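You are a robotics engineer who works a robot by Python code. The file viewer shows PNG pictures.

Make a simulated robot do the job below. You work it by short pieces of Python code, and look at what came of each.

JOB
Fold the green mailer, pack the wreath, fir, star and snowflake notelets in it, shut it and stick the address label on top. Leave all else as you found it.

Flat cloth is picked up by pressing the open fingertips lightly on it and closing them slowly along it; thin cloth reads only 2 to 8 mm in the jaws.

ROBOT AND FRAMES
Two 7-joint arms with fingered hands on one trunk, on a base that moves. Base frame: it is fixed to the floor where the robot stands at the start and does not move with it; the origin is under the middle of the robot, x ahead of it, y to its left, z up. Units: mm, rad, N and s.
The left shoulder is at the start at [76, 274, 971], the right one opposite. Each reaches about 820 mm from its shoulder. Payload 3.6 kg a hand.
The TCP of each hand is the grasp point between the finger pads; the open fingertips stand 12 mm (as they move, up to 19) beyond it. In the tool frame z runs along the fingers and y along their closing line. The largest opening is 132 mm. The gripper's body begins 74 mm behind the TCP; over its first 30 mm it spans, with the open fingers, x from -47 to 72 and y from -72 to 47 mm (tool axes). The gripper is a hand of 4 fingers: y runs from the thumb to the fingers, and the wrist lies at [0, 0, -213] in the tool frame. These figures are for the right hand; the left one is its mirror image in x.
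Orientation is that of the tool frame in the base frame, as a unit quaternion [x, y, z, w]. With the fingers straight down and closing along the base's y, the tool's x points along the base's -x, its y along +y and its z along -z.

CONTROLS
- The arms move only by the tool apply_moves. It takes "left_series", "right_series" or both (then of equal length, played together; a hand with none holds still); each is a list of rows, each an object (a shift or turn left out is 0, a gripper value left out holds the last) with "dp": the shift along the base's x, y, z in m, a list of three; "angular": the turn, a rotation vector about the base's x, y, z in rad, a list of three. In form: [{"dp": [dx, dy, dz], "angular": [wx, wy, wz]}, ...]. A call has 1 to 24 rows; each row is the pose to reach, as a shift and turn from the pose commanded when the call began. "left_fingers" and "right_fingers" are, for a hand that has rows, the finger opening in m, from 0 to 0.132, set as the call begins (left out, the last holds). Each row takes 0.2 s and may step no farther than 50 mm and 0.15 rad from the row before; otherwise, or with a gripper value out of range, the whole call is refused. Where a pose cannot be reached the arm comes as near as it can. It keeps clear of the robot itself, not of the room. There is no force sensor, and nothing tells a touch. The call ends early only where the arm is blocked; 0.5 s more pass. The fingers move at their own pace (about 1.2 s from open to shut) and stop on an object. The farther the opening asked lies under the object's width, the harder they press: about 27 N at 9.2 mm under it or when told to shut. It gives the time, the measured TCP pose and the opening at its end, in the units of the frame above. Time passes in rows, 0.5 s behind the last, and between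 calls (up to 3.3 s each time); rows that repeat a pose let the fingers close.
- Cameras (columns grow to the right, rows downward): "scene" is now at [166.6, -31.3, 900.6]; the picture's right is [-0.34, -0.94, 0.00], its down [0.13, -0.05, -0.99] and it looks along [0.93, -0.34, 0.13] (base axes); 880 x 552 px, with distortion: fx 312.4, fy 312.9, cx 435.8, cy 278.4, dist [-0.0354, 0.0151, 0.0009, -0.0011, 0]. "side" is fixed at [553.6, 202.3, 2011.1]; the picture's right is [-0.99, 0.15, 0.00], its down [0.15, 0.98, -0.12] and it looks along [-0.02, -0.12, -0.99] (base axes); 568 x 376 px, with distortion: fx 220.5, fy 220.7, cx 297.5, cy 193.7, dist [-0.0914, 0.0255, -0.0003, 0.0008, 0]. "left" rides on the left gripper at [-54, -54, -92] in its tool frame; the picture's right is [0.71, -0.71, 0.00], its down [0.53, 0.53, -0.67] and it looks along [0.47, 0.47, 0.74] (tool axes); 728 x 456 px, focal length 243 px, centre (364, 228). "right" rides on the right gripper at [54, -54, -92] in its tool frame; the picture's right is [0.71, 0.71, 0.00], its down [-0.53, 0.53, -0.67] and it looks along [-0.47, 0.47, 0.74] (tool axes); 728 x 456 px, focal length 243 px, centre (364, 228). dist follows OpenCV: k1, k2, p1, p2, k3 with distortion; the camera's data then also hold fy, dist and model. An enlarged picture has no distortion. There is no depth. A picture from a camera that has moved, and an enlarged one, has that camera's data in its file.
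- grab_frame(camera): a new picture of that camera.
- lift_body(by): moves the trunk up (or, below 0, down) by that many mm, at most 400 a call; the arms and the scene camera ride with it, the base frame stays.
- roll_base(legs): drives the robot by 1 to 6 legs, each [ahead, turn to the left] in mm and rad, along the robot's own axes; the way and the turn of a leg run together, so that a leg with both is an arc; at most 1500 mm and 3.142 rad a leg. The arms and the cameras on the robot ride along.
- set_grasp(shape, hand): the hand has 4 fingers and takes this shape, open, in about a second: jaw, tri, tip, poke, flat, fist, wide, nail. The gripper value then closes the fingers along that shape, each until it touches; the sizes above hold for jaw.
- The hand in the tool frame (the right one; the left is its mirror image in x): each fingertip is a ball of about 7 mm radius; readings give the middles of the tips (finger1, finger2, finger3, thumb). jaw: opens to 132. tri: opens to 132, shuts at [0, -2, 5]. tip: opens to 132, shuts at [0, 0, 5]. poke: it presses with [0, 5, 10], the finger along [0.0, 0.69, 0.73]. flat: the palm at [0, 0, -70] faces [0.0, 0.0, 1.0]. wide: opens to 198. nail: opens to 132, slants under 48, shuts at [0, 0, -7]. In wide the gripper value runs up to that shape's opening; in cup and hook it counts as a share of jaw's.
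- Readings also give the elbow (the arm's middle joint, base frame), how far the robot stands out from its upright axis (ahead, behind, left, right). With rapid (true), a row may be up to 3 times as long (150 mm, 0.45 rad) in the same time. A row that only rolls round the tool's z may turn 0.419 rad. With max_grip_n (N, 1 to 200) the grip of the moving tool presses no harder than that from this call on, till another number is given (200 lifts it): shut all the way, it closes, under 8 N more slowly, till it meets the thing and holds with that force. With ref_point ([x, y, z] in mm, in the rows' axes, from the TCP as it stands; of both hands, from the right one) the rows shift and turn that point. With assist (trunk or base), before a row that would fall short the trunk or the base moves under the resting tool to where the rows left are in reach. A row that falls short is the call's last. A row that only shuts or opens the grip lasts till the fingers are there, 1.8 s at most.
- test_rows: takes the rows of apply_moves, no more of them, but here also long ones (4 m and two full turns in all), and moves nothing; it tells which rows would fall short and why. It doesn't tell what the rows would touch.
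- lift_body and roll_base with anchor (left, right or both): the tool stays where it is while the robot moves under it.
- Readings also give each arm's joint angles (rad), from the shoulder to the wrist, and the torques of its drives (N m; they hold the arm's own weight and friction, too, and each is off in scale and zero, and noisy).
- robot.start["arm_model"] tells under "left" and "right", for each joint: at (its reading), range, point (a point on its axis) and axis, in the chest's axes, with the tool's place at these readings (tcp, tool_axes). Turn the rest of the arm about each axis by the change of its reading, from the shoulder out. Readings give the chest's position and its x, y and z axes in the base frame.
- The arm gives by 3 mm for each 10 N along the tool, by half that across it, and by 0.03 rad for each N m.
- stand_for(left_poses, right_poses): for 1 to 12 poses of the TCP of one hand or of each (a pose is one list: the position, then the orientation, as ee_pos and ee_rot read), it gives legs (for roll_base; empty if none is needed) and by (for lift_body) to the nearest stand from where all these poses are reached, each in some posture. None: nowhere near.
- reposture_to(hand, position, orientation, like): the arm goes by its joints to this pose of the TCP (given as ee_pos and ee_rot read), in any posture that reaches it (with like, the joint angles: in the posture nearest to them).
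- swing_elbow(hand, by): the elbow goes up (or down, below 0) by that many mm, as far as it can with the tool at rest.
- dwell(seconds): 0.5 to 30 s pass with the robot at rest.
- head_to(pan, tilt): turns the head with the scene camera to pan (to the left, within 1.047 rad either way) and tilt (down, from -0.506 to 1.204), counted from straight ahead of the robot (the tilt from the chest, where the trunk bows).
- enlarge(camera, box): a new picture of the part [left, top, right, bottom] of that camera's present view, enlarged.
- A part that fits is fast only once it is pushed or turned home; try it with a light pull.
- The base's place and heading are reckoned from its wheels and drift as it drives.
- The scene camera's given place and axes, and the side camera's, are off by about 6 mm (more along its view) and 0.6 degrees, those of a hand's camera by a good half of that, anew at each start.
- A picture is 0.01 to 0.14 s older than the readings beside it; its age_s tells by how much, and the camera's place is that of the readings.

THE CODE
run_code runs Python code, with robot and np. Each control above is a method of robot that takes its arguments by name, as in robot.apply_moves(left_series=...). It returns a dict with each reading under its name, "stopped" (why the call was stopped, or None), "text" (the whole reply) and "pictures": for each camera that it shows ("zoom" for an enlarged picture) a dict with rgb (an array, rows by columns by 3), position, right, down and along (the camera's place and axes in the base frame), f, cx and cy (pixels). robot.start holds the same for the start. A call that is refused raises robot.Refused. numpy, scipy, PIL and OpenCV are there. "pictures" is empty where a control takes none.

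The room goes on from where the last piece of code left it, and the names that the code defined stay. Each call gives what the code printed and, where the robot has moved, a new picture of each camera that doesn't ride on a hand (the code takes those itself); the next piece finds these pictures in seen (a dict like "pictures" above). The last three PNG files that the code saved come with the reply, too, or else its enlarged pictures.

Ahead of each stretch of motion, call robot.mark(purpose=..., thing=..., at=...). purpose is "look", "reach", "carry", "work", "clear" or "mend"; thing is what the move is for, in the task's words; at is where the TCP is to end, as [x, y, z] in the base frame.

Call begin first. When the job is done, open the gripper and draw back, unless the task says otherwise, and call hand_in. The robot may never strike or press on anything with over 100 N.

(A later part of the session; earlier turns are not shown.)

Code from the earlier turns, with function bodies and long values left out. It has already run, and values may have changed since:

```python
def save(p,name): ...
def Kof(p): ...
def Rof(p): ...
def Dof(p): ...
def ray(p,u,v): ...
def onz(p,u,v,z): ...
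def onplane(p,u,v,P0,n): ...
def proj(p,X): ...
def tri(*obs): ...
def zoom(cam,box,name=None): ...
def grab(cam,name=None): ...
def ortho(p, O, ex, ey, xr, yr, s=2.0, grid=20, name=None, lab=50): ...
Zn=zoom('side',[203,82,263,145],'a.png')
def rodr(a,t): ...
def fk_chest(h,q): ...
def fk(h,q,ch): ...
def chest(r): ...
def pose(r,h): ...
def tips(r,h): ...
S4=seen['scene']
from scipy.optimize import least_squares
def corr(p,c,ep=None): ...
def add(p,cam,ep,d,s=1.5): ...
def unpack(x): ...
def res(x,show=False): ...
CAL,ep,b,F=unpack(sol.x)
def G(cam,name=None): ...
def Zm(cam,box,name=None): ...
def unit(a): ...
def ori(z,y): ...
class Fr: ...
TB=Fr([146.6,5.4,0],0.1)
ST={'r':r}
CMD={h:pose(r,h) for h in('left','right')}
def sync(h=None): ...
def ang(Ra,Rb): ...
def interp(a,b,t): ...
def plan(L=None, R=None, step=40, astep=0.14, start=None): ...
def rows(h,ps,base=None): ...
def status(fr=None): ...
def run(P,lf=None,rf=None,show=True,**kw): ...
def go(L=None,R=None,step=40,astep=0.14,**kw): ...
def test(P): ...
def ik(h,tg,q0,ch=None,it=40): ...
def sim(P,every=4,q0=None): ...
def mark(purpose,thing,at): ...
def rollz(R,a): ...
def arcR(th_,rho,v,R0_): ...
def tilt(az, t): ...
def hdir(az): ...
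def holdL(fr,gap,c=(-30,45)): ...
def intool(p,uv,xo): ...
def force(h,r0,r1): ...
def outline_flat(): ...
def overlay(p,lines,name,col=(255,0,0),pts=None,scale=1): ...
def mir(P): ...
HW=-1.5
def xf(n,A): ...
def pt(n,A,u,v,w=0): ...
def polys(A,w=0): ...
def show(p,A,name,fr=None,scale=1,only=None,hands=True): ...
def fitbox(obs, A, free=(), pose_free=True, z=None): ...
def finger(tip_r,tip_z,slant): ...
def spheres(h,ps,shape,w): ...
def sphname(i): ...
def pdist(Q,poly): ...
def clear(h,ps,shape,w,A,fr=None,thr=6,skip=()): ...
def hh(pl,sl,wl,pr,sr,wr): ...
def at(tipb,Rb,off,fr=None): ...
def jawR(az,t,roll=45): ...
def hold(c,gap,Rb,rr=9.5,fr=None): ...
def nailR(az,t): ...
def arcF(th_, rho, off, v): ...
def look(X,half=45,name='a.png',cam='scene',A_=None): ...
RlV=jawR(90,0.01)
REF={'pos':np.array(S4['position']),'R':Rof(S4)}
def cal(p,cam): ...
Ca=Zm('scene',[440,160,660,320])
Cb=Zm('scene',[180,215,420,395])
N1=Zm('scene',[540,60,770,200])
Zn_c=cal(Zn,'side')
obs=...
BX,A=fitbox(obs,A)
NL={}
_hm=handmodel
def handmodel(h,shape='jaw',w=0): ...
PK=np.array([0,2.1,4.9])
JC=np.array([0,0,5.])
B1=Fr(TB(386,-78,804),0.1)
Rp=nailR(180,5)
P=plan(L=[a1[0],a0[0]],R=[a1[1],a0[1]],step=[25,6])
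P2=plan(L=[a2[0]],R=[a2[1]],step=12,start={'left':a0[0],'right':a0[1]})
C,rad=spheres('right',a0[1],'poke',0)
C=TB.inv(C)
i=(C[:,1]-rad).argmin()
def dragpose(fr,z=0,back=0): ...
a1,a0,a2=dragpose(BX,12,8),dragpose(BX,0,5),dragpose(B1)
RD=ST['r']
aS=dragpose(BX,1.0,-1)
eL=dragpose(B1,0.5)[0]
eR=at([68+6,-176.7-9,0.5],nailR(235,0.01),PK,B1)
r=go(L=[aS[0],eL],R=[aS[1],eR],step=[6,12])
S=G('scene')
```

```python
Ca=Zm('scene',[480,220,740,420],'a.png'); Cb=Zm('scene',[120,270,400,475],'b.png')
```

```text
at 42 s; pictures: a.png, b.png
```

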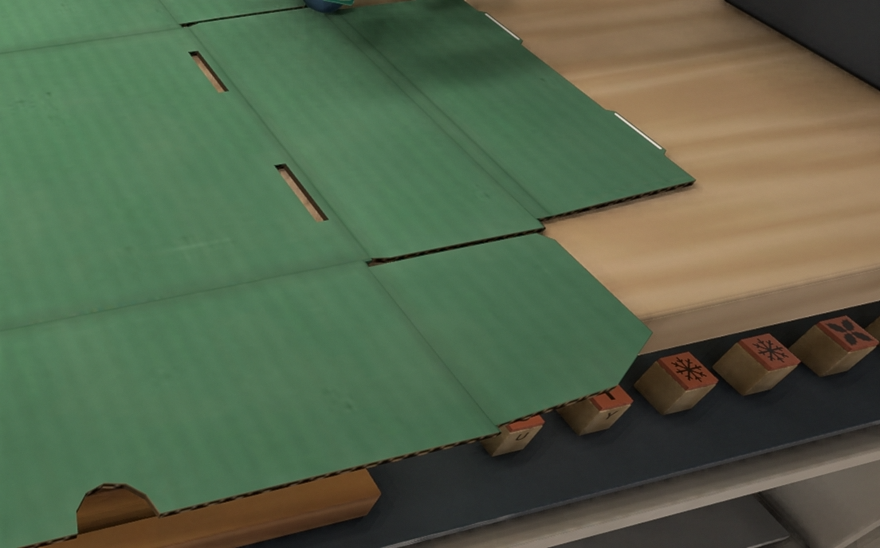

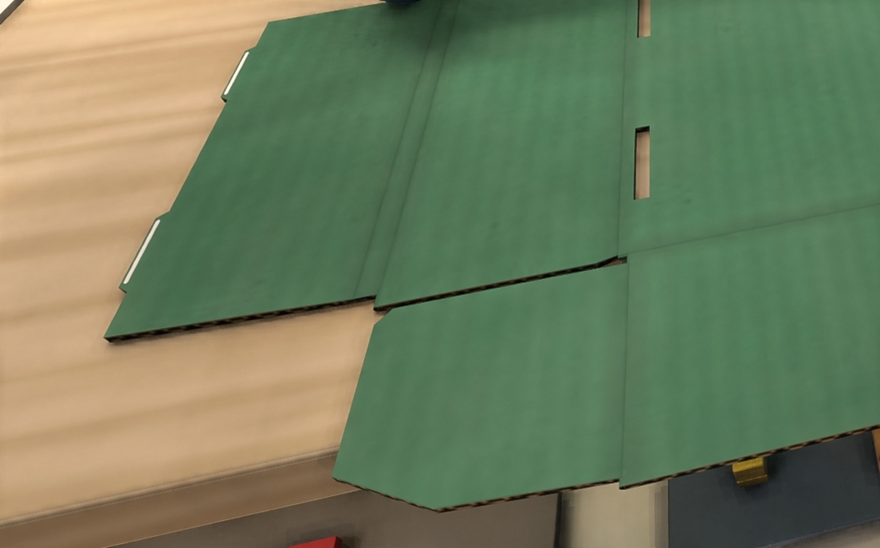

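```python
BX=B1
obs=[(Ca,(695,180),'iR',(-65,-247.4,0)),(Ca,(652,333),'eFR',(-117.9,-176.7,0)),(Ca,(499,432),'F',(-136,-110,0)),(Ca,(301,192.5),'base',(-37.8,-106.5,0)),(Ca,(208.5,71.5),'base',(37.8,-106.5,0)),(Cb,(104,337),'iL',(-65,247.4,0)),(Cb,(268,21),'iL',(65,247.4,0)),(Cb,(332,477),'eFL',(-117.9,176.7,0)),(Cb,(619,486),'F',(-136,110,0)),(Cb,(642.5,163),'base',(-37.8,106.5,0))]
for z in (801.5,802.5,803.5): fitbox(obs,A,z=z)
BX,A=fitbox(obs,A,z=802.5); print(TB.inv(BX.O),np.degrees(BX.th-0.1))
def arcP(th_,rho,off,v,u0=71.3):
    a=np.radians(th_); return np.array([u0-rho*np.cos(a)-off*np.sin(a),v,-1.5+rho*np.sin(a)-off*np.cos(a)])
def hookR(az,t): return ori(tilt(az+180,t),hdir(az))
Rh=hookR(0,12); vF=-85
RlB=jawR(45,15)
Lw=[at([82,191,20],RlV,JC),hold((106,75),20,RlB,6.5),hold((106,75),-7,RlB,6.5),None]
Rw=[at([74,-186,25],nailR(245,0.01),PK),at([-150,vF-10,30],Rh,PK),at([-152,vF,-20],Rh,PK),at([-135,vF,-20],Rh,PK)]
P=plan(L=Lw,R=Rw,step=[14,40,14,9],astep=0.148); sim(P,4); test(P)
arc=[at(arcP(t_,207.3-1-min(t_,40)/40*7,11.5,vF),Rh,PK) for t_ in range(0,61,5)]
P2=plan(R=arc,step=20,start={'right':Rw[-1]}); sim(P2,3,{'right':ik('right',Rw[-1],[0.9,1.1,-1.2,2.4,-2.2,1.5,-1.6])[0]})
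```

```text
res [-1.3  1.  -2.1  1.5 -1.4  1.6 -0.8  0.8 -0.6  0.7  1.5 -0.2  0.8  1.2  1.7  0.1  1.2  0.9 -0.1  0.2] shift [ 2.5 -2.2 -2.5] dth 0.66 deg {}
res [-0.6  0.3 -1.2  0.9 -0.6  1.1 -0.4  0.2 -0.4  0.1  0.5 -0.5  0.2  0.7  1.  -0.   0.9  0.8 -0.3 -0.3] shift [ 2.2 -2.2 -1.5] dth 0.68 deg {}
res [ 0.2 -0.3 -0.3  0.3  0.3  0.6  0.1 -0.4 -0.1 -0.5 -0.5 -0.7 -0.4  0.2  0.2 -0.1  0.7  0.6 -0.5 -0.8] shift [ 2.  -2.3 -0.5] dth 0.70 deg {}
res [-0.6  0.3 -1.2  0.9 -0.6  1.1 -0.4  0.2 -0.4  0.1  0.5 -0.5  0.2  0.7  1.  -0.   0.9  0.8 -0.3 -0.3] shift [ 2.2 -2.2 -1.5] dth 0.68 deg {}
[388.2 -80.2 802.5] 0.6798773491623505
l 0 tcp [466.5 112.  819.5] e 0.1 [1.53, 0.62, -1.7, 1.57, -1.54, 1.13, -1.11] elb [ 353.2  349.6 1153.2] wr [ 466.4  112.1 1032.5]
l 4 tcp [473.6  87.1 829.2] e 0.2 [1.53, 0.58, -1.65, 1.5, -1.48, 1.14, -1.33] elb [ 355.9  337.2 1149.7] wr [ 478.8   98.3 1041.8]
l 8 tcp [481.1  54.3 831.5] e 0.0 [1.51, 0.5, -1.59, 1.37, -1.41, 1.16, -1.63] elb [ 359.   315.  1136.6] wr [ 496.5   78.3 1042.5]
l 12 tcp [488.6  21.5 833.8] e 0.0 [1.49, 0.4, -1.53, 1.19, -1.34, 1.21, -1.95] elb [ 360.1  285.6 1122.4] wr [ 516.5   55.6 1042.1]
l 16 tcp [494.2  -3.  828.8] e 0.1 [1.47, 0.29, -1.49, 1.01, -1.3, 1.26, -2.2] elb [ 357.7  255.1 1108.1] wr [ 532.6   36.5 1034.4]
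l 20 tcp [494.2  -3.  808.5] e 0.1 [1.44, 0.27, -1.51, 0.97, -1.31, 1.24, -2.23] elb [ 355.3  250.2 1096. ] wr [ 532.6   36.5 1014.2]
l 21 tcp [494.2  -3.  808.5] e 0.1 [1.44, 0.27, -1.51, 0.97, -1.31, 1.24, -2.23] elb [ 355.3  250.2 1096. ] wr [ 532.6   36.5 1014.2]
r 0 tcp [ 463.2 -262.7  820.9] e 0.1 [1.12, 0.99, -1.25, 1.74, -1.77, 1.38, -0.07] elb [ 282.8 -481.2 1094.3] wr [ 463.1 -262.9 1033.8]
r 4 tcp [ 416.2 -244.9  833.4] e 0.0 [1.15, 1.04, -1.3, 1.99, -1.83, 1.4, -0.37] elb [ 278.5 -488.9 1106.2] wr [ 408.2 -237.1 1046. ]
r 8 tcp [ 350.8 -220.2  834.6] e 0.0 [1.17, 1.03, -1.39, 2.27, -1.98, 1.43, -0.63] elb [ 280.7 -487.  1108.5] wr [ 328.5 -208.4 1046. ]
r 12 tcp [ 285.4 -195.5  835.9] e 0.0 [1.2, 0.96, -1.52, 2.51, -2.15, 1.49, -0.87] elb [ 295.2 -468.1 1102.5] wr [ 248.9 -188.  1045.6]
r 13 tcp [ 269.  -189.4  836.2] e 9.4 [0.85, 0.84, -1.17, 2.51, -2.22, 1.8, -1.17] elb [ 260.  -465.2 1009. ] wr [ 241.1 -178.3 1043.2]
r 14 tcp [ 252.6 -183.2  836.5] e 19.5 [0.89, 0.8, -1.24, 2.51, -2.21, 1.8, -1.24] elb [ 271.4 -452.3 1010.6] wr [ 233.5 -166.8 1040.5]
r 15 tcp [ 236.3 -177.   836.9] e 28.8 [0.94, 0.75, -1.31, 2.51, -2.2, 1.8, -1.3] elb [ 283.8 -436.5 1012.8] wr [ 223.9 -154.3 1037.7]
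r 16 tcp [ 235.8 -174.5  824.4] e 23.6 [0.9, 0.75, -1.33, 2.51, -2.28, 1.8, -1.31] elb [ 275.  -438.4 1000.2] wr [ 216.8 -155.9 1025.6]
r 17 tcp [ 235.2 -172.   811.9] e 17.9 [0.84, 0.74, -1.34, 2.51, -2.36, 1.8, -1.34] elb [ 264.4 -441.1  987.4] wr [ 209.5 -158.1 1014.1]
r 18 tcp [ 234.7 -169.6  799.4] e 10.1 [0.49, 0.64, -1.09, 2.51, -2.58, 1.98, -1.64] elb [ 186.8 -436.5  910.6] wr [ 200.9 -162.7 1003.6]
r 19 tcp [ 234.2 -167.1  786.9] e 3.0 [0.39, 0.62, -1.05, 2.51, -2.69, 1.98, -1.73] elb [ 158.6 -435.1  893.9] wr [ 192.9 -165.6  993.8]
r 20 tcp [ 242.7 -167.   786.9] e 0.1 [0.4, 0.63, -1.04, 2.5, -2.68, 1.97, -1.74] elb [ 161.2 -437.1  896.4] wr [ 198.5 -167.5  995.2]
r 21 tcp [ 251.2 -166.9  786.9] e 0.2 [0.41, 0.63, -1.02, 2.48, -2.66, 1.96, -1.76] elb [ 165.1 -437.1  898.4] wr [ 207.  -167.5  995.3]
right hand would fall short: row 14, 15, 16, 17, 18, 19, 20 (row 14: joint 4, 6 at its end (1 is at the shoulder); short by 13.0 mm and 0.105 rad; another posture of the arm reaches the last pose; with assist the robot looks for a place from which the rows are in reach)
left fingertips at the last pose, as now bent (base frame): [[637.0, 45.0, 806.0], [642.0, 52.0, 805.0], [636.0, 57.0, 803.0], [633.0, 51.0, 805.0]]
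right fingertips at the last pose, as now bent (base frame): [[405.0, -116.0, 815.0], [426.0, -134.0, 819.0], [409.0, -155.0, 815.0], [415.0, -135.0, 784.0]]
r 0 tcp [ 251.2 -166.9  793.9] e 0.1 [1.0, 0.8, -1.55, 2.5, -2.41, 1.61, -1.22] elb [ 286.9 -444.4 1028.7] wr [ 206.9 -167.5 1002.1]
r 1 tcp [ 251.8 -166.9  811.8] e 6.1 [0.62, 0.68, -1.11, 2.5, -2.47, 1.94, -1.56] elb [ 218.7 -441.1  937.5] wr [ 214.2 -163.  1018.1]
r 2 tcp [ 254.  -166.8  829.6] e 11.9 [0.72, 0.69, -1.12, 2.5, -2.35, 1.94, -1.48] elb [ 243.5 -436.9  958.1] wr [ 223.2 -158.5 1034.8]
r 3 tcp [ 257.8 -166.8  847. ] e 15.6 [0.8, 0.7, -1.1, 2.5, -2.24, 1.94, -1.44] elb [ 261.9 -433.5  976.9] wr [ 231.6 -155.6 1052.2]
r 4 tcp [ 263.  -166.7  863.9] e 17.2 [0.87, 0.71, -1.08, 2.5, -2.15, 1.94, -1.41] elb [ 275.6 -431.4  994. ] wr [ 239.3 -154.4 1069.8]
r 5 tcp [ 269.6 -166.6  880.3] e 16.9 [0.92, 0.72, -1.04, 2.5, -2.07, 1.94, -1.39] elb [ 285.5 -431.  1009.5] wr [ 246.1 -154.8 1087.1]
r 6 tcp [ 277.6 -166.5  895.9] e 14.8 [0.96, 0.74, -1.0, 2.5, -2.0, 1.94, -1.39] elb [ 292.4 -431.8 1023.5] wr [ 251.9 -156.6 1103.8]
r 7 tcp [ 286.9 -166.4  910.8] e 10.9 [1.0, 0.76, -0.96, 2.5, -1.95, 1.94, -1.39] elb [ 297.1 -433.8 1035.8] wr [ 256.7 -159.6 1119.3]
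r 8 tcp [ 297.4 -166.3  924.7] e 5.6 [1.02, 0.77, -0.92, 2.5, -1.91, 1.94, -1.4] elb [ 300.  -436.6 1046.5] wr [ 260.5 -163.2 1133.3]
r 9 tcp [ 308.4 -166.2  938.2] e 0.0 [1.05, 0.79, -0.89, 2.5, -1.87, 1.94, -1.41] elb [ 302.  -439.2 1056. ] wr [ 264.3 -166.7 1146.4]
r 12 tcp [ 347.9 -165.7  972.2] e 0.0 [1.13, 0.81, -0.81, 2.37, -1.79, 1.94, -1.53] elb [ 310.6 -438.3 1081.6] wr [ 303.7 -166.3 1180.5]
at 42 s; pictures: scene, side
```

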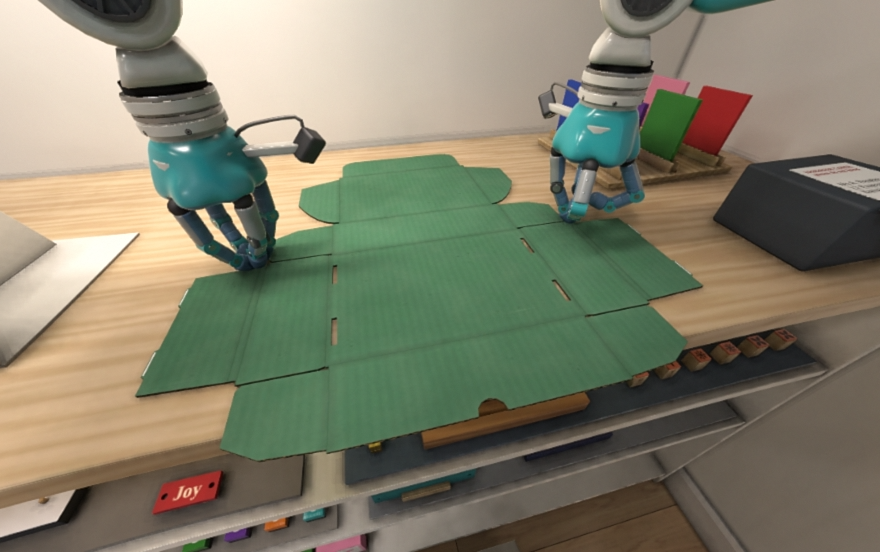

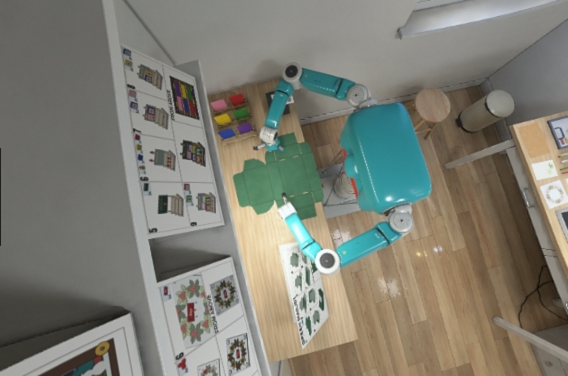

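```python
mark('clear','green mailer',CMD['right'][0]+[0,0,80])
old={h:CMD[h] for h in CMD}
r=robot.lift_body(by=80); ST['r']=r; status(); print(r['chest axes'],r['trunk travel left (down, up)'])
REF.clear()
Ca=Zm('scene',[470,260,700,440],'a.png'); Cb=Zm('scene',[170,300,430,490],'b.png'); print(Ca['position'])
```

```text
L tcp [ 78.  191.5  87.9] err [-1.1 -0.  78.9] aerr 0.003 w 0.0 q [1.39, 0.61, -1.54, 1.56, -1.66, 1.25, -1.13] elb [ 343.5  359.6 1197.9]
   tau [12.78, 5.93, 4.75, -2.0, 0.04, 0.09, 0.27]
R tcp [  71.5 -183.5   87.2] err [ 0.7 -0.9 80.3] aerr 0.003 w 0.0 q [1.03, 0.96, -1.18, 1.72, -1.82, 1.42, -0.0] elb [ 274.  -477.8 1157.1]
   tau [16.26, 6.13, 7.38, 1.05, 0.09, 0.08, -0.07]
t 43.5 chest [151.7, 4.7, 1218.1] stopped None
[[0.9946, 0.1027, -0.0122], [-0.1027, 0.9947, 0.0], [0.0121, 0.0012, 0.9999]] [-494.0, 182.0]
[ 315.2   -2.6 1096. ]
at 43 s; pictures: scene, side, a.png, b.png
```

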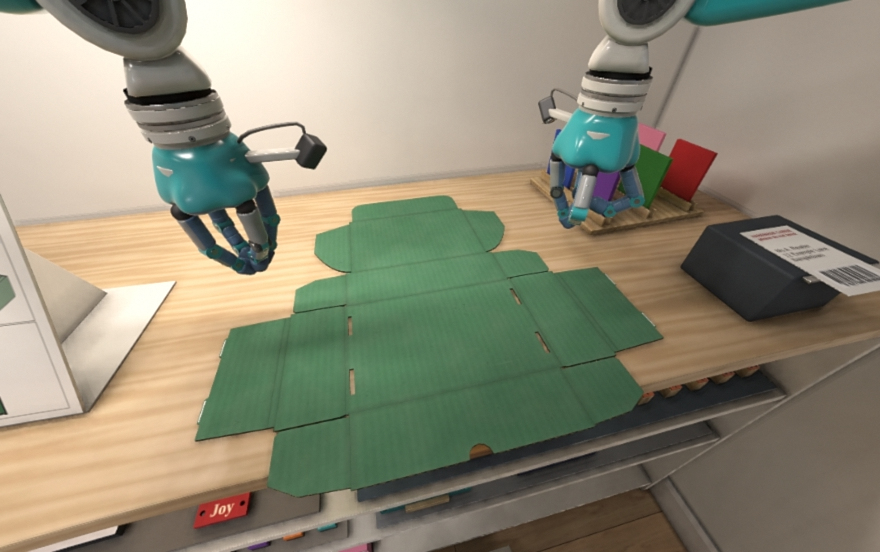

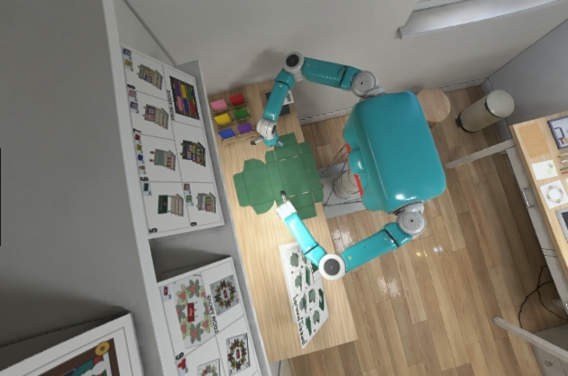

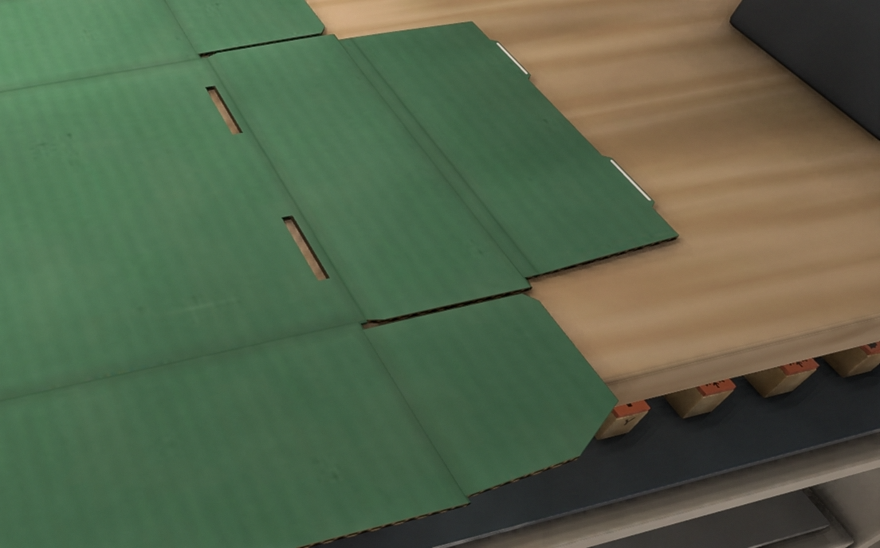

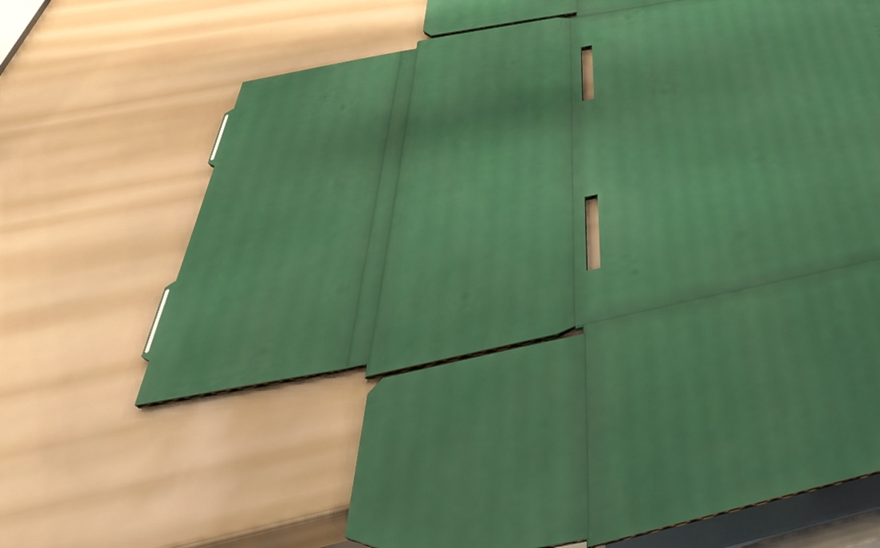

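```python
BX=Fr([BX.O[0],BX.O[1],802.8],BX.th)
Cc=zoom('scene',[290,185,570,320],'a.png')
raw=grab('scene'); 
obs=[(Ca,(679,236),'iR',(-65,-247.4,0)),(Ca,(471,22),'iR',(65,-247.4,0)),(Ca,(619,404),'eFR',(-117.9,-176.7,0)),(Ca,(470,502),'F',(-136,-110,0)),(Ca,(305.5,247.5),'base',(-37.8,-106.5,0)),(Ca,(223.5,109.5),'base',(37.8,-106.5,0)),(Cb,(135,404),'iL',(-65,247.4,0)),(Cb,(243,82),'iL',(65,247.4,0)),(Cb,(346,538),'eFL',(-117.9,176.7,0)),(Cb,(592,232.5),'base',(-37.8,106.5,0)),(Cb,(587.5,73),'base',(37.8,106.5,0))]
def f(c): return np.r_[np.ravel([(proj(corr(p,c),BX(*X))-uv) for p,uv,n,X in obs]),c[:3]/2,c[3:]/0.004]
s=least_squares(f,np.zeros(6),x_scale='jac'); print(np.round(s.x,4).tolist(),s.fun)
fix=corr(Ca,s.x); REF.update(pos=np.array(raw['position']),R=Rof(raw),fix=fix)
def cal(p,cam):
    if cam=='scene' and REF and np.linalg.norm(np.array(p['position'])-REF['pos'])<6 and ang(Rof(p),REF['R'])<0.015:
        p=dict(p); p.update({k:REF['fix'][k] for k in('position','right','down','along')}); return p
    q=corr(p,CAL[cam]); q['position']=q['position']-[0,0,1.8]; return q
for h in CMD: CMD[h]=(old[h][0]+[0,0,79.3],old[h][1])
show(G('scene'),A,'a.png',scale=1.4)
RlB=jawR(75,14)
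Lw=[hold((106,80),25,RlB,6.5),hold((106,75),-7,RlB,6.5),None]
Rw=[at([-150,vF-5,30],hookR(0,3),PK),at([-152,vF,-20],Rh,PK),at([-135,vF,-20],Rh,PK)]
P=plan(L=Lw,R=Rw,step=[40,14,9],astep=0.148); sim(P,4); test(P)
arc=[at(arcP(t_,207.3-1-min(t_,40)/40*7,11.5,vF),hookR(0,12-min(t_,30)/30*12),PK) for t_ in range(0,61,5)]
P2=plan(R=arc,step=20,start={'right':Rw[-1]}); sim(P2,3,{'right':ik('right',Rw[-1],[0.9,1.1,-1.2,2.4,-2.2,1.5,-1.6])[0]})
```

```text
[0.0837, 1.2604, 1.7466, 0.0021, -0.0005, -0.0006] [-0.5 -1.   2.   0.7 -1.4 -1.9  0.   2.4  0.3  0.2  0.4  0.2 -0.3  0.  -0.7  1.4  0.5 -0.5  0.4 -0.6 -0.2 -0.8  0.   0.6  0.9  0.5 -0.1 -0.2]
l 0 tcp [466.9 104.9 887.5] e 0.1 [1.38, 0.59, -1.54, 1.52, -1.65, 1.24, -1.16] elb [ 344.1  353.3 1193.6] wr [ 467.1  108.5 1100.4]
l 4 tcp [474.5  75.5 874.1] e 0.1 [1.35, 0.51, -1.52, 1.41, -1.64, 1.19, -1.28] elb [ 345.9  333.9 1178.1] wr [ 477.2   92.8 1086.3]
l 8 tcp [482.1  46.2 860.8] e 0.1 [1.32, 0.43, -1.5, 1.29, -1.61, 1.15, -1.41] elb [ 345.8  312.1 1162.1] wr [ 488.1   76.9 1071.4]
l 12 tcp [489.8  16.9 847.4] e 0.2 [1.29, 0.34, -1.47, 1.14, -1.57, 1.11, -1.56] elb [ 343.4  286.8 1145.8] wr [ 499.8   60.6 1055.6]
l 16 tcp [493.6  -0.3 824.8] e 0.1 [1.26, 0.25, -1.46, 1.0, -1.55, 1.08, -1.67] elb [ 337.7  264.2 1128.3] wr [ 506.1   49.8 1031.4]
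l 20 tcp [493.6  -2.8 808.8] e 0.1 [1.24, 0.22, -1.46, 0.94, -1.56, 1.07, -1.71] elb [ 333.6  255.4 1118.9] wr [ 506.1   47.3 1015.4]
r 0 tcp [ 446.3 -256.   885.3] e 0.0 [1.02, 0.96, -1.2, 1.77, -1.84, 1.41, -0.09] elb [ 271.7 -480.2 1152.8] wr [ 445.7 -255.3 1098.2]
r 4 tcp [ 386.5 -232.   871.7] e 0.0 [1.01, 0.98, -1.29, 2.0, -1.93, 1.38, -0.45] elb [ 266.  -485.7 1150.3] wr [ 383.1 -229.2 1084.5]
r 8 tcp [ 326.7 -208.   858. ] e 0.0 [1.01, 0.95, -1.42, 2.19, -2.06, 1.37, -0.79] elb [ 268.5 -480.3 1144.1] wr [ 319.7 -204.9 1070.8]
r 12 tcp [ 266.9 -184.   844.4] e 0.0 [1.03, 0.88, -1.58, 2.33, -2.21, 1.38, -1.11] elb [ 279.6 -461.3 1132.4] wr [ 256.9 -182.7 1057.1]
r 16 tcp [ 235.6 -169.5  812.4] e 0.0 [0.99, 0.77, -1.73, 2.35, -2.47, 1.41, -1.22] elb [ 281.  -439.  1101.4] wr [ 207.9 -169.9 1023.5]
r 20 tcp [ 251.2 -166.9  787.2] e 0.2 [0.95, 0.73, -1.77, 2.27, -2.6, 1.39, -1.21] elb [ 276.4 -433.4 1086.7] wr [ 207.  -167.4  995.6]
every row is in reach
left fingertips at the last pose, as now bent (base frame): [[640.0, 47.0, 807.0], [641.0, 54.0, 806.0], [633.0, 56.0, 804.0], [633.0, 49.0, 806.0]]
right fingertips at the last pose, as now bent (base frame): [[405.0, -116.0, 816.0], [426.0, -134.0, 820.0], [409.0, -155.0, 816.0], [414.0, -135.0, 784.0]]
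r 0 tcp [ 251.2 -166.9  794.2] e 0.1 [0.69, 0.75, -1.49, 2.29, -2.65, 1.55, -1.45] elb [ 223.6 -454.2 1038.9] wr [ 206.9 -167.5 1002.4]
r 3 tcp [ 258.2 -166.8  847.6] e 0.0 [0.79, 0.79, -1.35, 2.37, -2.35, 1.62, -1.47] elb [ 246.8 -456.3 1067.7] wr [ 236.1 -167.1 1059.3]
r 6 tcp [ 278.6 -166.5  896.8] e 0.0 [0.9, 0.82, -1.21, 2.34, -2.04, 1.65, -1.53] elb [ 268.5 -455.8 1100.5] wr [ 278.7 -166.6 1109.7]
r 9 tcp [ 309.4 -166.2  939. ] e 0.0 [0.99, 0.84, -1.11, 2.29, -1.89, 1.68, -1.58] elb [ 283.8 -453.7 1129.1] wr [ 309.5 -166.2 1151.9]
r 12 tcp [ 348.8 -165.7  973. ] e 0.0 [1.08, 0.84, -1.05, 2.18, -1.78, 1.7, -1.67] elb [ 296.  -448.5 1153.4] wr [ 348.9 -165.7 1186. ]
at 43 s; pictures: scene, side, a.png
```

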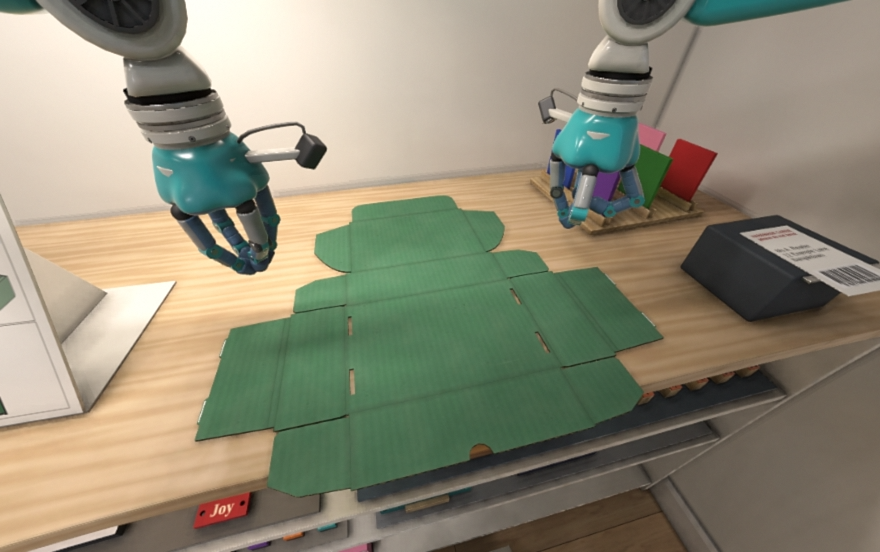

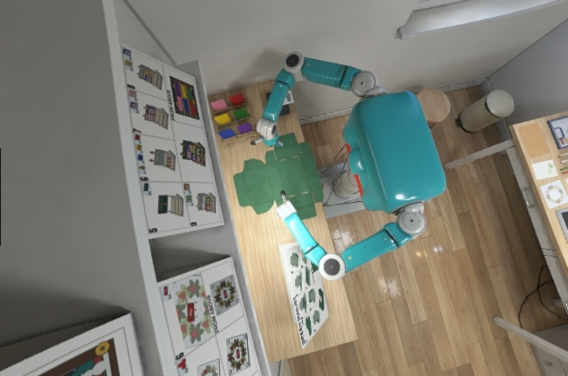

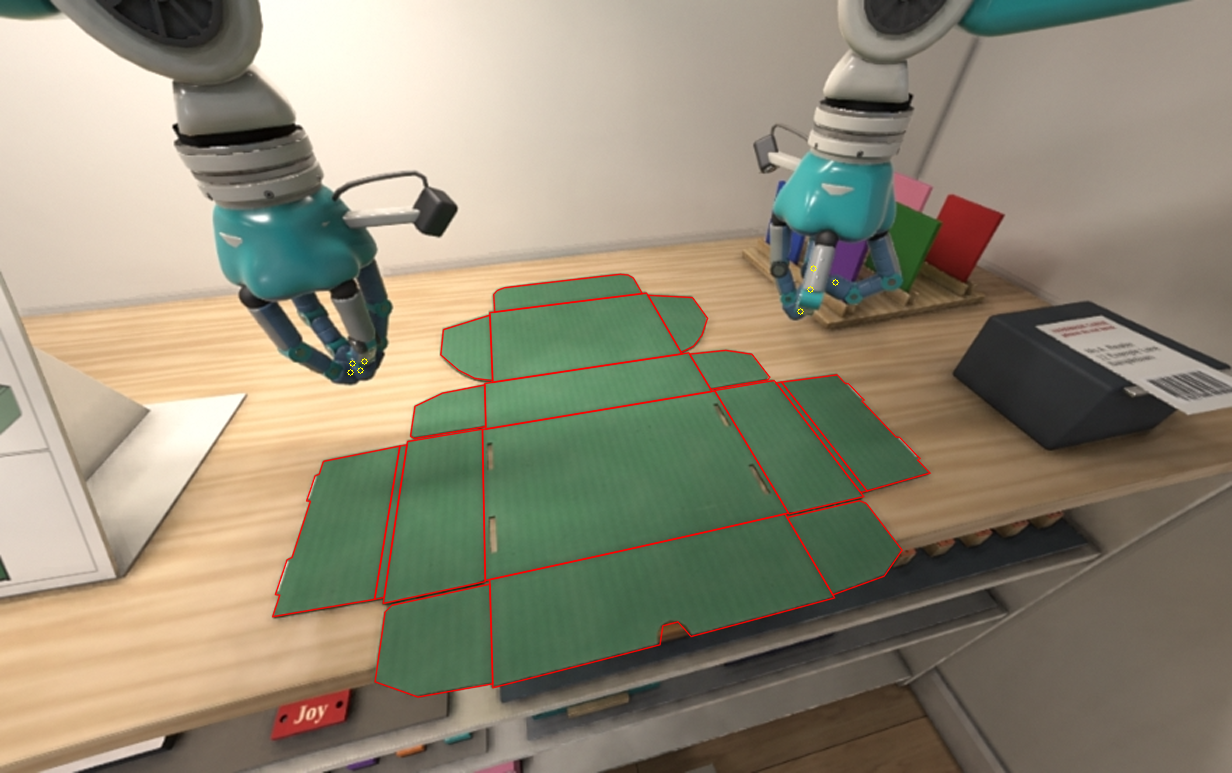

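```python
vF=-75
Lw=[hold((99,55),25,RlB,6.5),hold((99,48),-8,RlB,6.5),None]
Rw=[at([-150,vF-5,30],hookR(0,3),PK),at([-152,vF,-20],Rh,PK),at([-135,vF,-20],Rh,PK)]
mark('reach','green mailer',Rw[-1][0])
r=go(L=Lw,R=Rw,step=[40,12,9],astep=0.148); RE=r
print(BX.inv(tips(r,'right'))[3],BX.inv(tips(r,'left')))
look(tips(r,'right')[3],60,'a.png','right'); G('left','b.png');
```

```text
L tcp [99.6 52.  13.1] err [0.3 2.8 8.1] aerr 0.005 w 0.0 q [1.26, 0.17, -1.46, 0.93, -1.57, 1.08, -1.66] elb [ 333.3  239.6 1123.3]
   tau [6.98, 0.71, 0.28, -2.07, -0.23, -1.04, 0.24]
R tcp [-138.1  -73.2  -14.4] err [-0.1  1.8  1.2] aerr 0.004 w 0.0 q [0.96, 0.7, -1.76, 2.26, -2.58, 1.42, -1.2] elb [ 282.4 -423.4 1082.2]
   tau [11.94, 2.43, 4.42, 2.37, -0.15, 0.07, -0.12]
t 48.2 chest [150.5, 6.1, 1219.4] stopped None
[-137.1  -73.   -19.8] [[101.9  45.3  10.7]
 [104.   53.9   9. ]
 [ 96.4  55.9   6.3]
 [ 95.3  49.    8.3]]
at 48 s; pictures: scene, side, a.png, b.png
```

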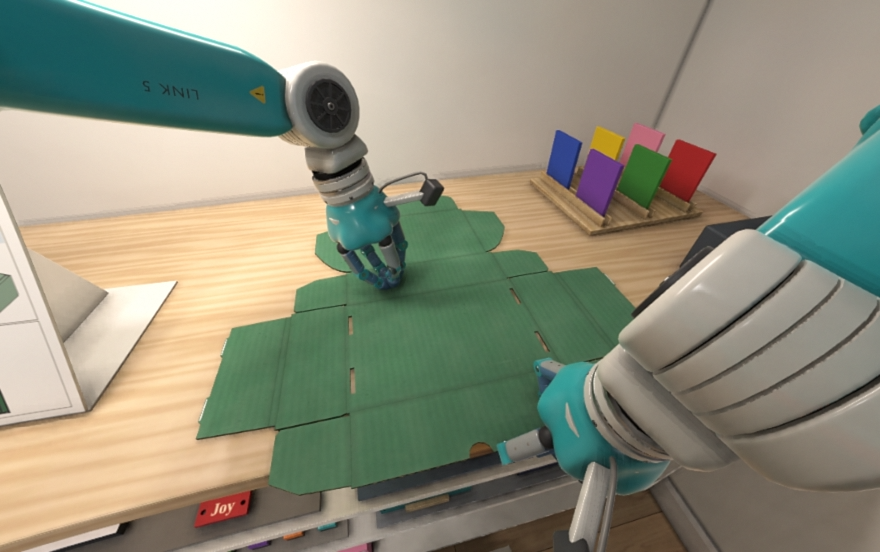

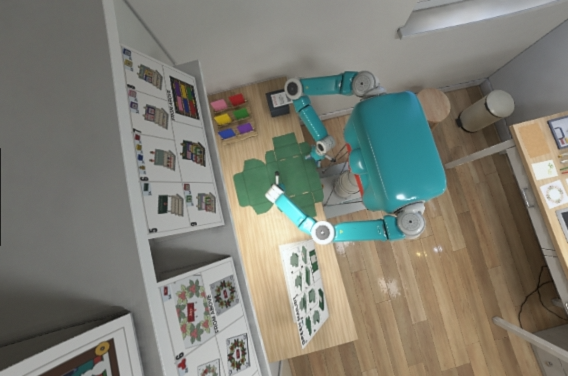

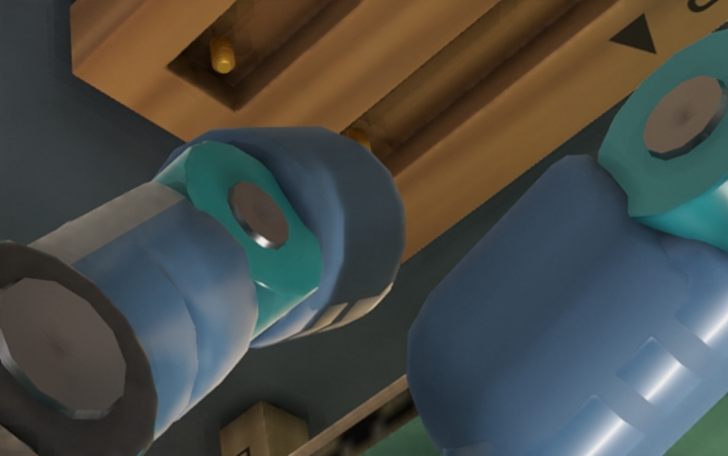

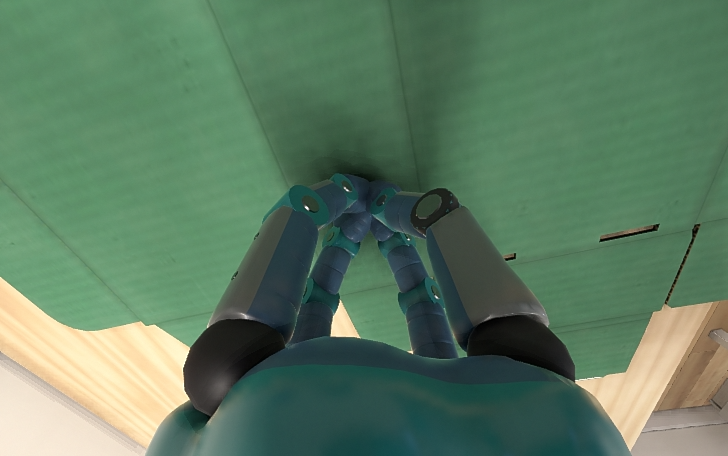

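```python
print(r['right_fingertips'])
def arcpose(t_): return at(arcP(t_,207.3-3-min(t_,40)/40*7,11.5,vF),hookR(0,12-min(t_,30)/30*12),PK)
mark('work','green mailer back crease',arcpose(20)[0])
r=go(R=[arcpose(t_) for t_ in (0,4,8,12,16,20)],step=16)
print('F',force('right',RE,r),'FL',force('left',RE,r),r['right_fingertips']); print(BX.inv(tips(r,'right'))[3])
look(tips(r,'right')[3],120,'a.png','right'); Zm('scene',[150,170,650,480],'b.png');
```

```text
[[20.1, 0.2, -27.1], [0.1, 19.3, -27.4], [-19.5, 0.3, -26.3], [0.2, -0.1, 5.5]]
L tcp [98.1 51.7 14.5] err [-1.2  2.6  9.5] aerr 0.005 w 0.0 q [1.26, 0.17, -1.46, 0.93, -1.57, 1.08, -1.66] elb [ 333.3  239.6 1123.3]
   tau [6.49, 1.11, 0.26, -1.81, -0.14, -0.69, 0.16]
R tcp [-126.5  -74.9   62.6] err [-2.8  0.1  1.5] aerr 0.005 w 0.0 q [1.13, 0.79, -1.6, 2.36, -2.17, 1.41, -1.29] elb [ 304.2 -429.1 1144.3]
   tau [14.35, 3.67, 6.24, 1.32, -0.41, 0.13, -0.09]
t 49.9 chest [150.7, 6.0, 1219.4] stopped None
F [-2.8  0.5 -4.9] FL [ 1.3 -1.4 -0.7] [[20.1, 0.2, -27.1], [0.1, 19.3, -27.4], [-19.5, 0.3, -26.3], [0.0, 0.0, 6.4]]
[-126.1  -74.9   56.2]
at 50 s; pictures: scene, side, a.png, b.png
```

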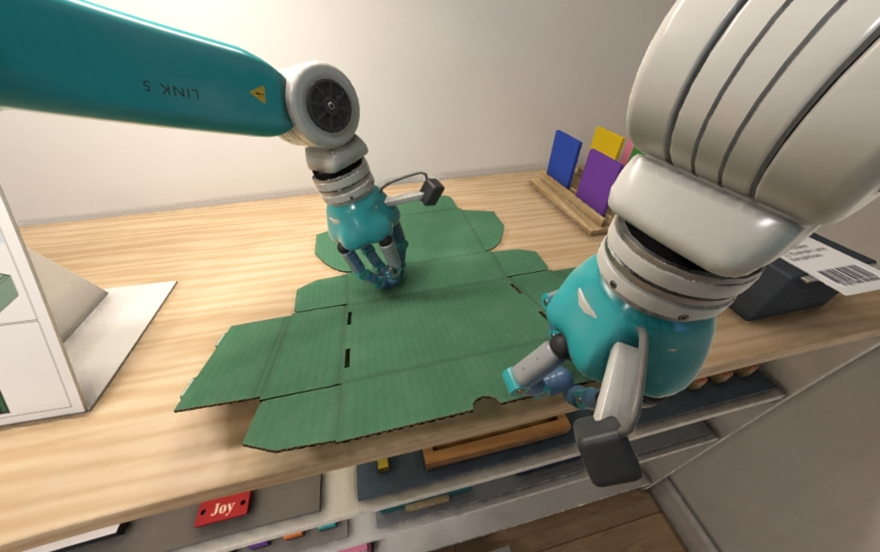

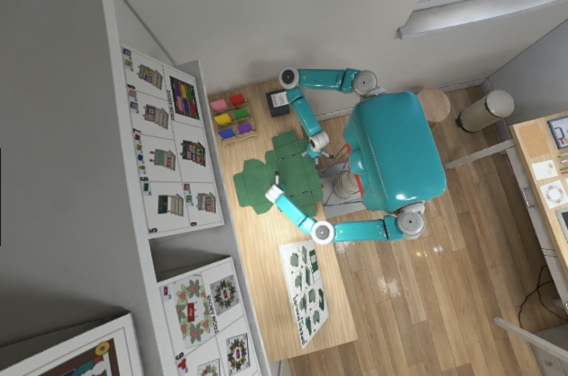

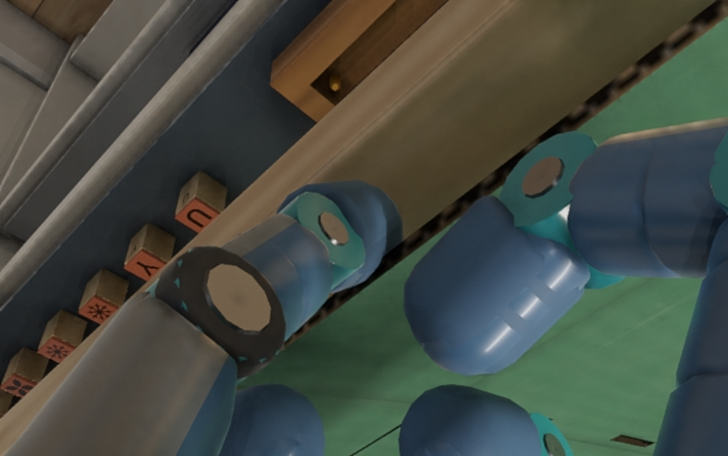

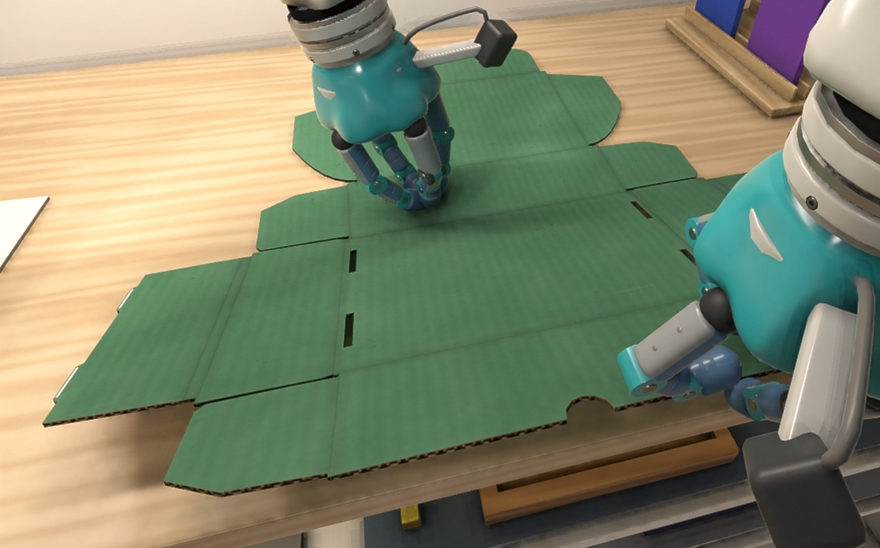

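```python
Zb_=Zm('scene',[150,170,650,480])
def fitP(obs,A,free):
    def f(x):
        a=dict(A); a.update(zip(free,x[1:])); Q=rodr([0,1,0],np.radians(x[0])); h0=np.array([71.3,0,HW])
        return np.r_[np.ravel([proj(p,BX(Q@(pt(n,a,*X)-h0)+h0))-uv for p,uv,n,X in obs]),x[1:]*0.01]
    s=least_squares(f,np.r_[15,np.zeros(len(free))]); print(s.x,free,s.fun[:2*len(obs)])
fitP([(Zb_,(349,330),'base',(-37.8,106.5,0)),(Zb_,(353,261),'base',(37.8,106.5,0)),(Zb_,(641,210),'base',(37.8,-106.5,0)),(Zb_,(329,475),'F',(-136,110,0)),(Zb_,(43,423),'iL',(-65,247.4,0)),(Zb_,(145,275),'iL',(65,247.4,0)),(Zb_,(193,402),'oL',(-72,178.7,0)),(Zb_,(164,482),'eFL',(-117.9,176.7,0)),(Zb_,(615,406),'F',(-136,-10,0))],A,['F','oL','iL','eFL'])
```

```text
[16.9  8.1  2.9 -4.8 -1.7] ['F', 'oL', 'iL', 'eFL'] [-3.1  3.1 -2.1  1.6  0.3  2.4 -8.   0.4 -5.6  3.4 -2.6  1.3 -5.3  0.9 -7.   2.7 -4.8  1.9]
at 50 s; pictures: 173_zoom.png
```

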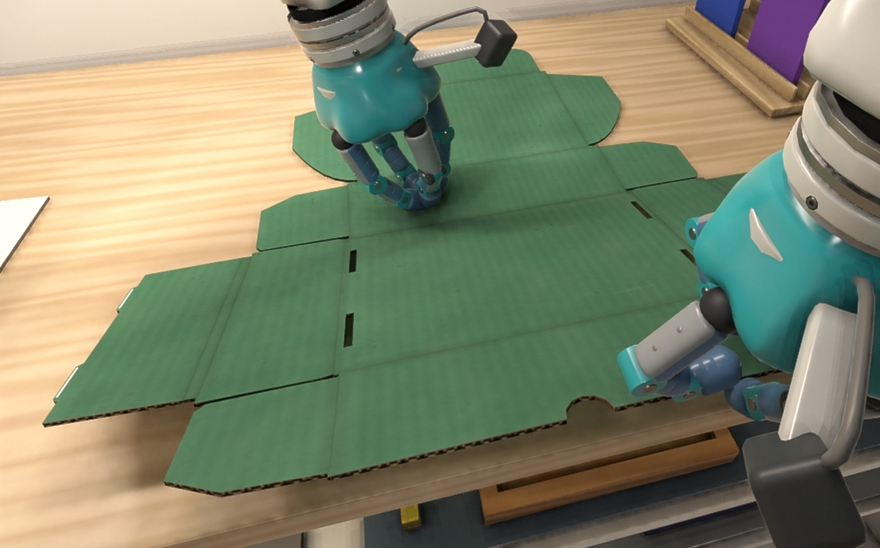

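```python
def arcpose(t_): return at(arcP(t_,207.3-3-min(t_,40)/40*7,11.5,vF),hookR(0,12-min(t_,30)/30*12),PK)
mark('work','green mailer back crease',arcpose(62)[0])
r=go(R=[arcpose(t_) for t_ in range(26,63,6)],step=24)
print('F',force('right',RE,r),'FL',force('left',RE,r),r['right_fingertips']); print(BX.inv(tips(r,'right'))[3])
look(tips(r,'right')[3],120,'a.png','right'); G('left','b.png'); Zm('side',[235,125,335,232],'c.png');
```

```text
L tcp [98.6 51.4 14.5] err [-0.8  2.2  9.5] aerr 0.007 w 0.0 q [1.26, 0.17, -1.46, 0.93, -1.57, 1.07, -1.66] elb [ 333.3  239.6 1123.3]
   tau [6.26, 1.24, -0.1, -1.93, -0.06, -0.41, 0.15]
R tcp [-34.1 -72.3 173.9] err [-0.5  2.7  1.7] aerr 0.003 w 0.0 q [1.37, 0.9, -1.36, 2.15, -1.66, 1.44, -1.62] elb [ 312.8 -439.3 1233.5]
   tau [16.55, 4.01, 7.2, -0.06, -0.44, 0.0, -0.1]
t 51.8 chest [150.9, 5.9, 1219.4] stopped None
F [ -3.3   0.5 -10.5] FL [ 2.2 -2.4 -1. ] [[20.1, 0.2, -27.1], [0.1, 19.3, -27.4], [-19.5, 0.3, -26.3], [0.3, 0.0, 5.3]]
[-34.1 -72.  168.6]
at 52 s; pictures: scene, side, a.png, b.png, c.png
```

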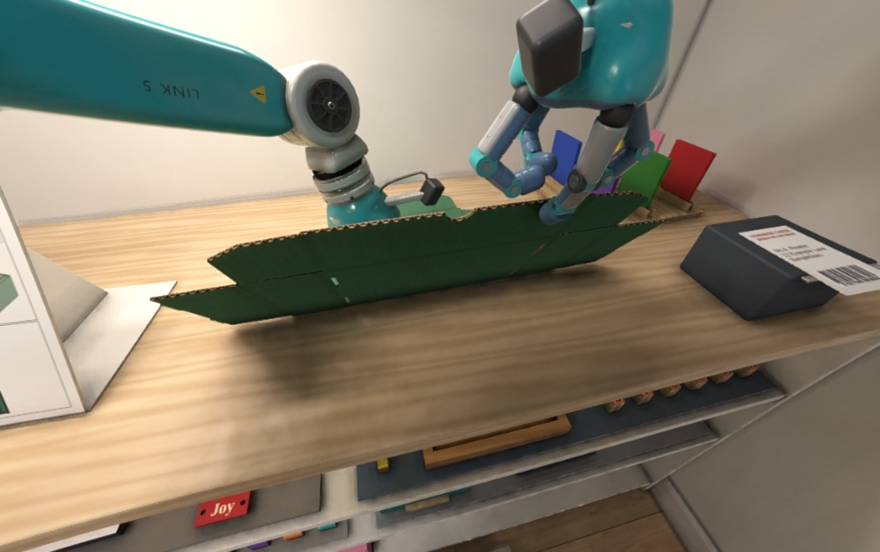

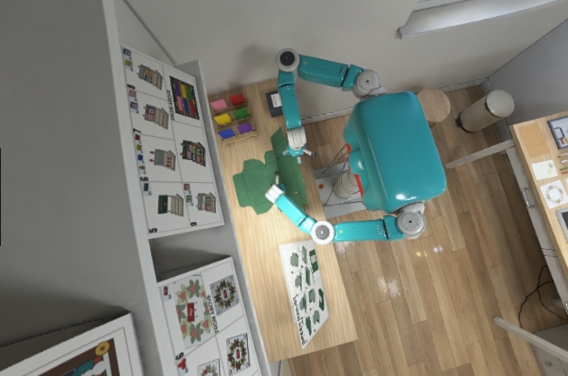

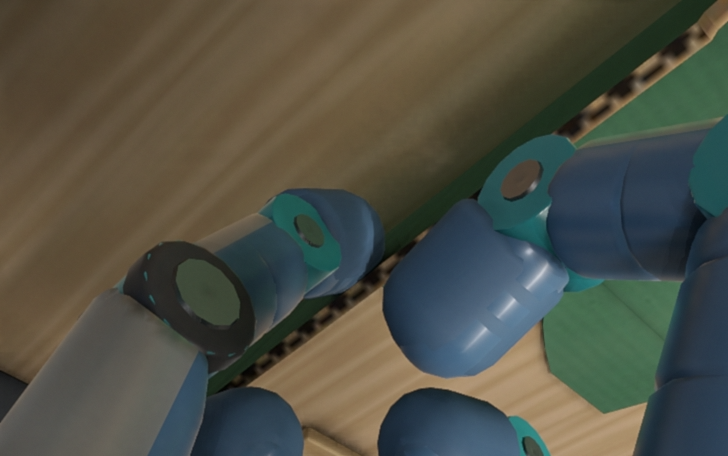

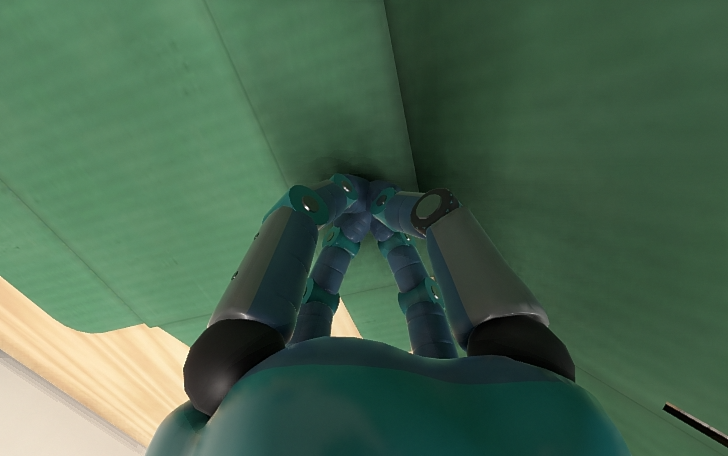

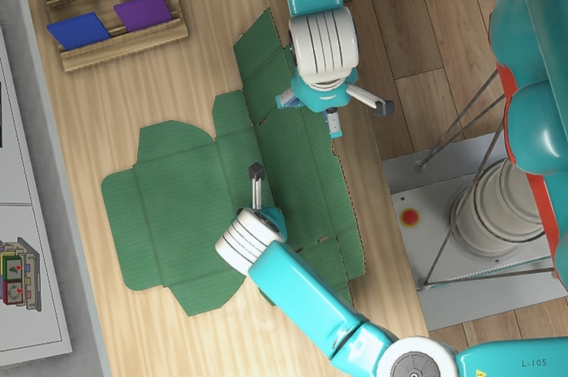

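```python
mark('work','green mailer back crease',arcpose(14)[0])
r=go(R=[arcpose(t_) for t_ in range(54,13,-8)],step=32)
print('F',force('right',RE,r),'FL',force('left',RE,r),r['right_fingertips']); print(BX.inv(tips(r,'right'))[3])
look(tips(r,'right')[3],120,'a.png','right'); Zb_=Zm('scene',[150,170,650,480],'b.png'); Zs=Zm('side',[235,125,335,232],'c.png');
```

```text
L tcp [99.1 50.4 13.6] err [-0.3  1.3  8.6] aerr 0.006 w 0.0 q [1.27, 0.18, -1.46, 0.95, -1.57, 1.08, -1.65] elb [ 335.3  240.1 1119. ]
   tau [6.64, 1.56, 0.11, -2.19, -0.21, -0.43, 0.19]
R tcp [-131.6  -73.    43. ] err [-1.6  2.   2.2] aerr 0.005 w 0.0 q [1.11, 0.77, -1.66, 2.37, -2.29, 1.42, -1.23] elb [ 302.3 -426.2 1127.2]
   tau [12.15, 2.79, 4.49, 1.74, -0.06, 0.01, -0.15]
t 53.5 chest [150.0, 6.2, 1211.4] stopped None
F [-0.5  0.1  0.8] FL [ 1.6 -2.7 -1.4] [[20.1, 0.2, -27.1], [0.1, 19.3, -27.4], [-19.5, 0.3, -26.3], [0.3, 0.0, 5.3]]
[-131.   -72.7   37.7]
at 53 s; pictures: scene, side, a.png, b.png, c.png
```

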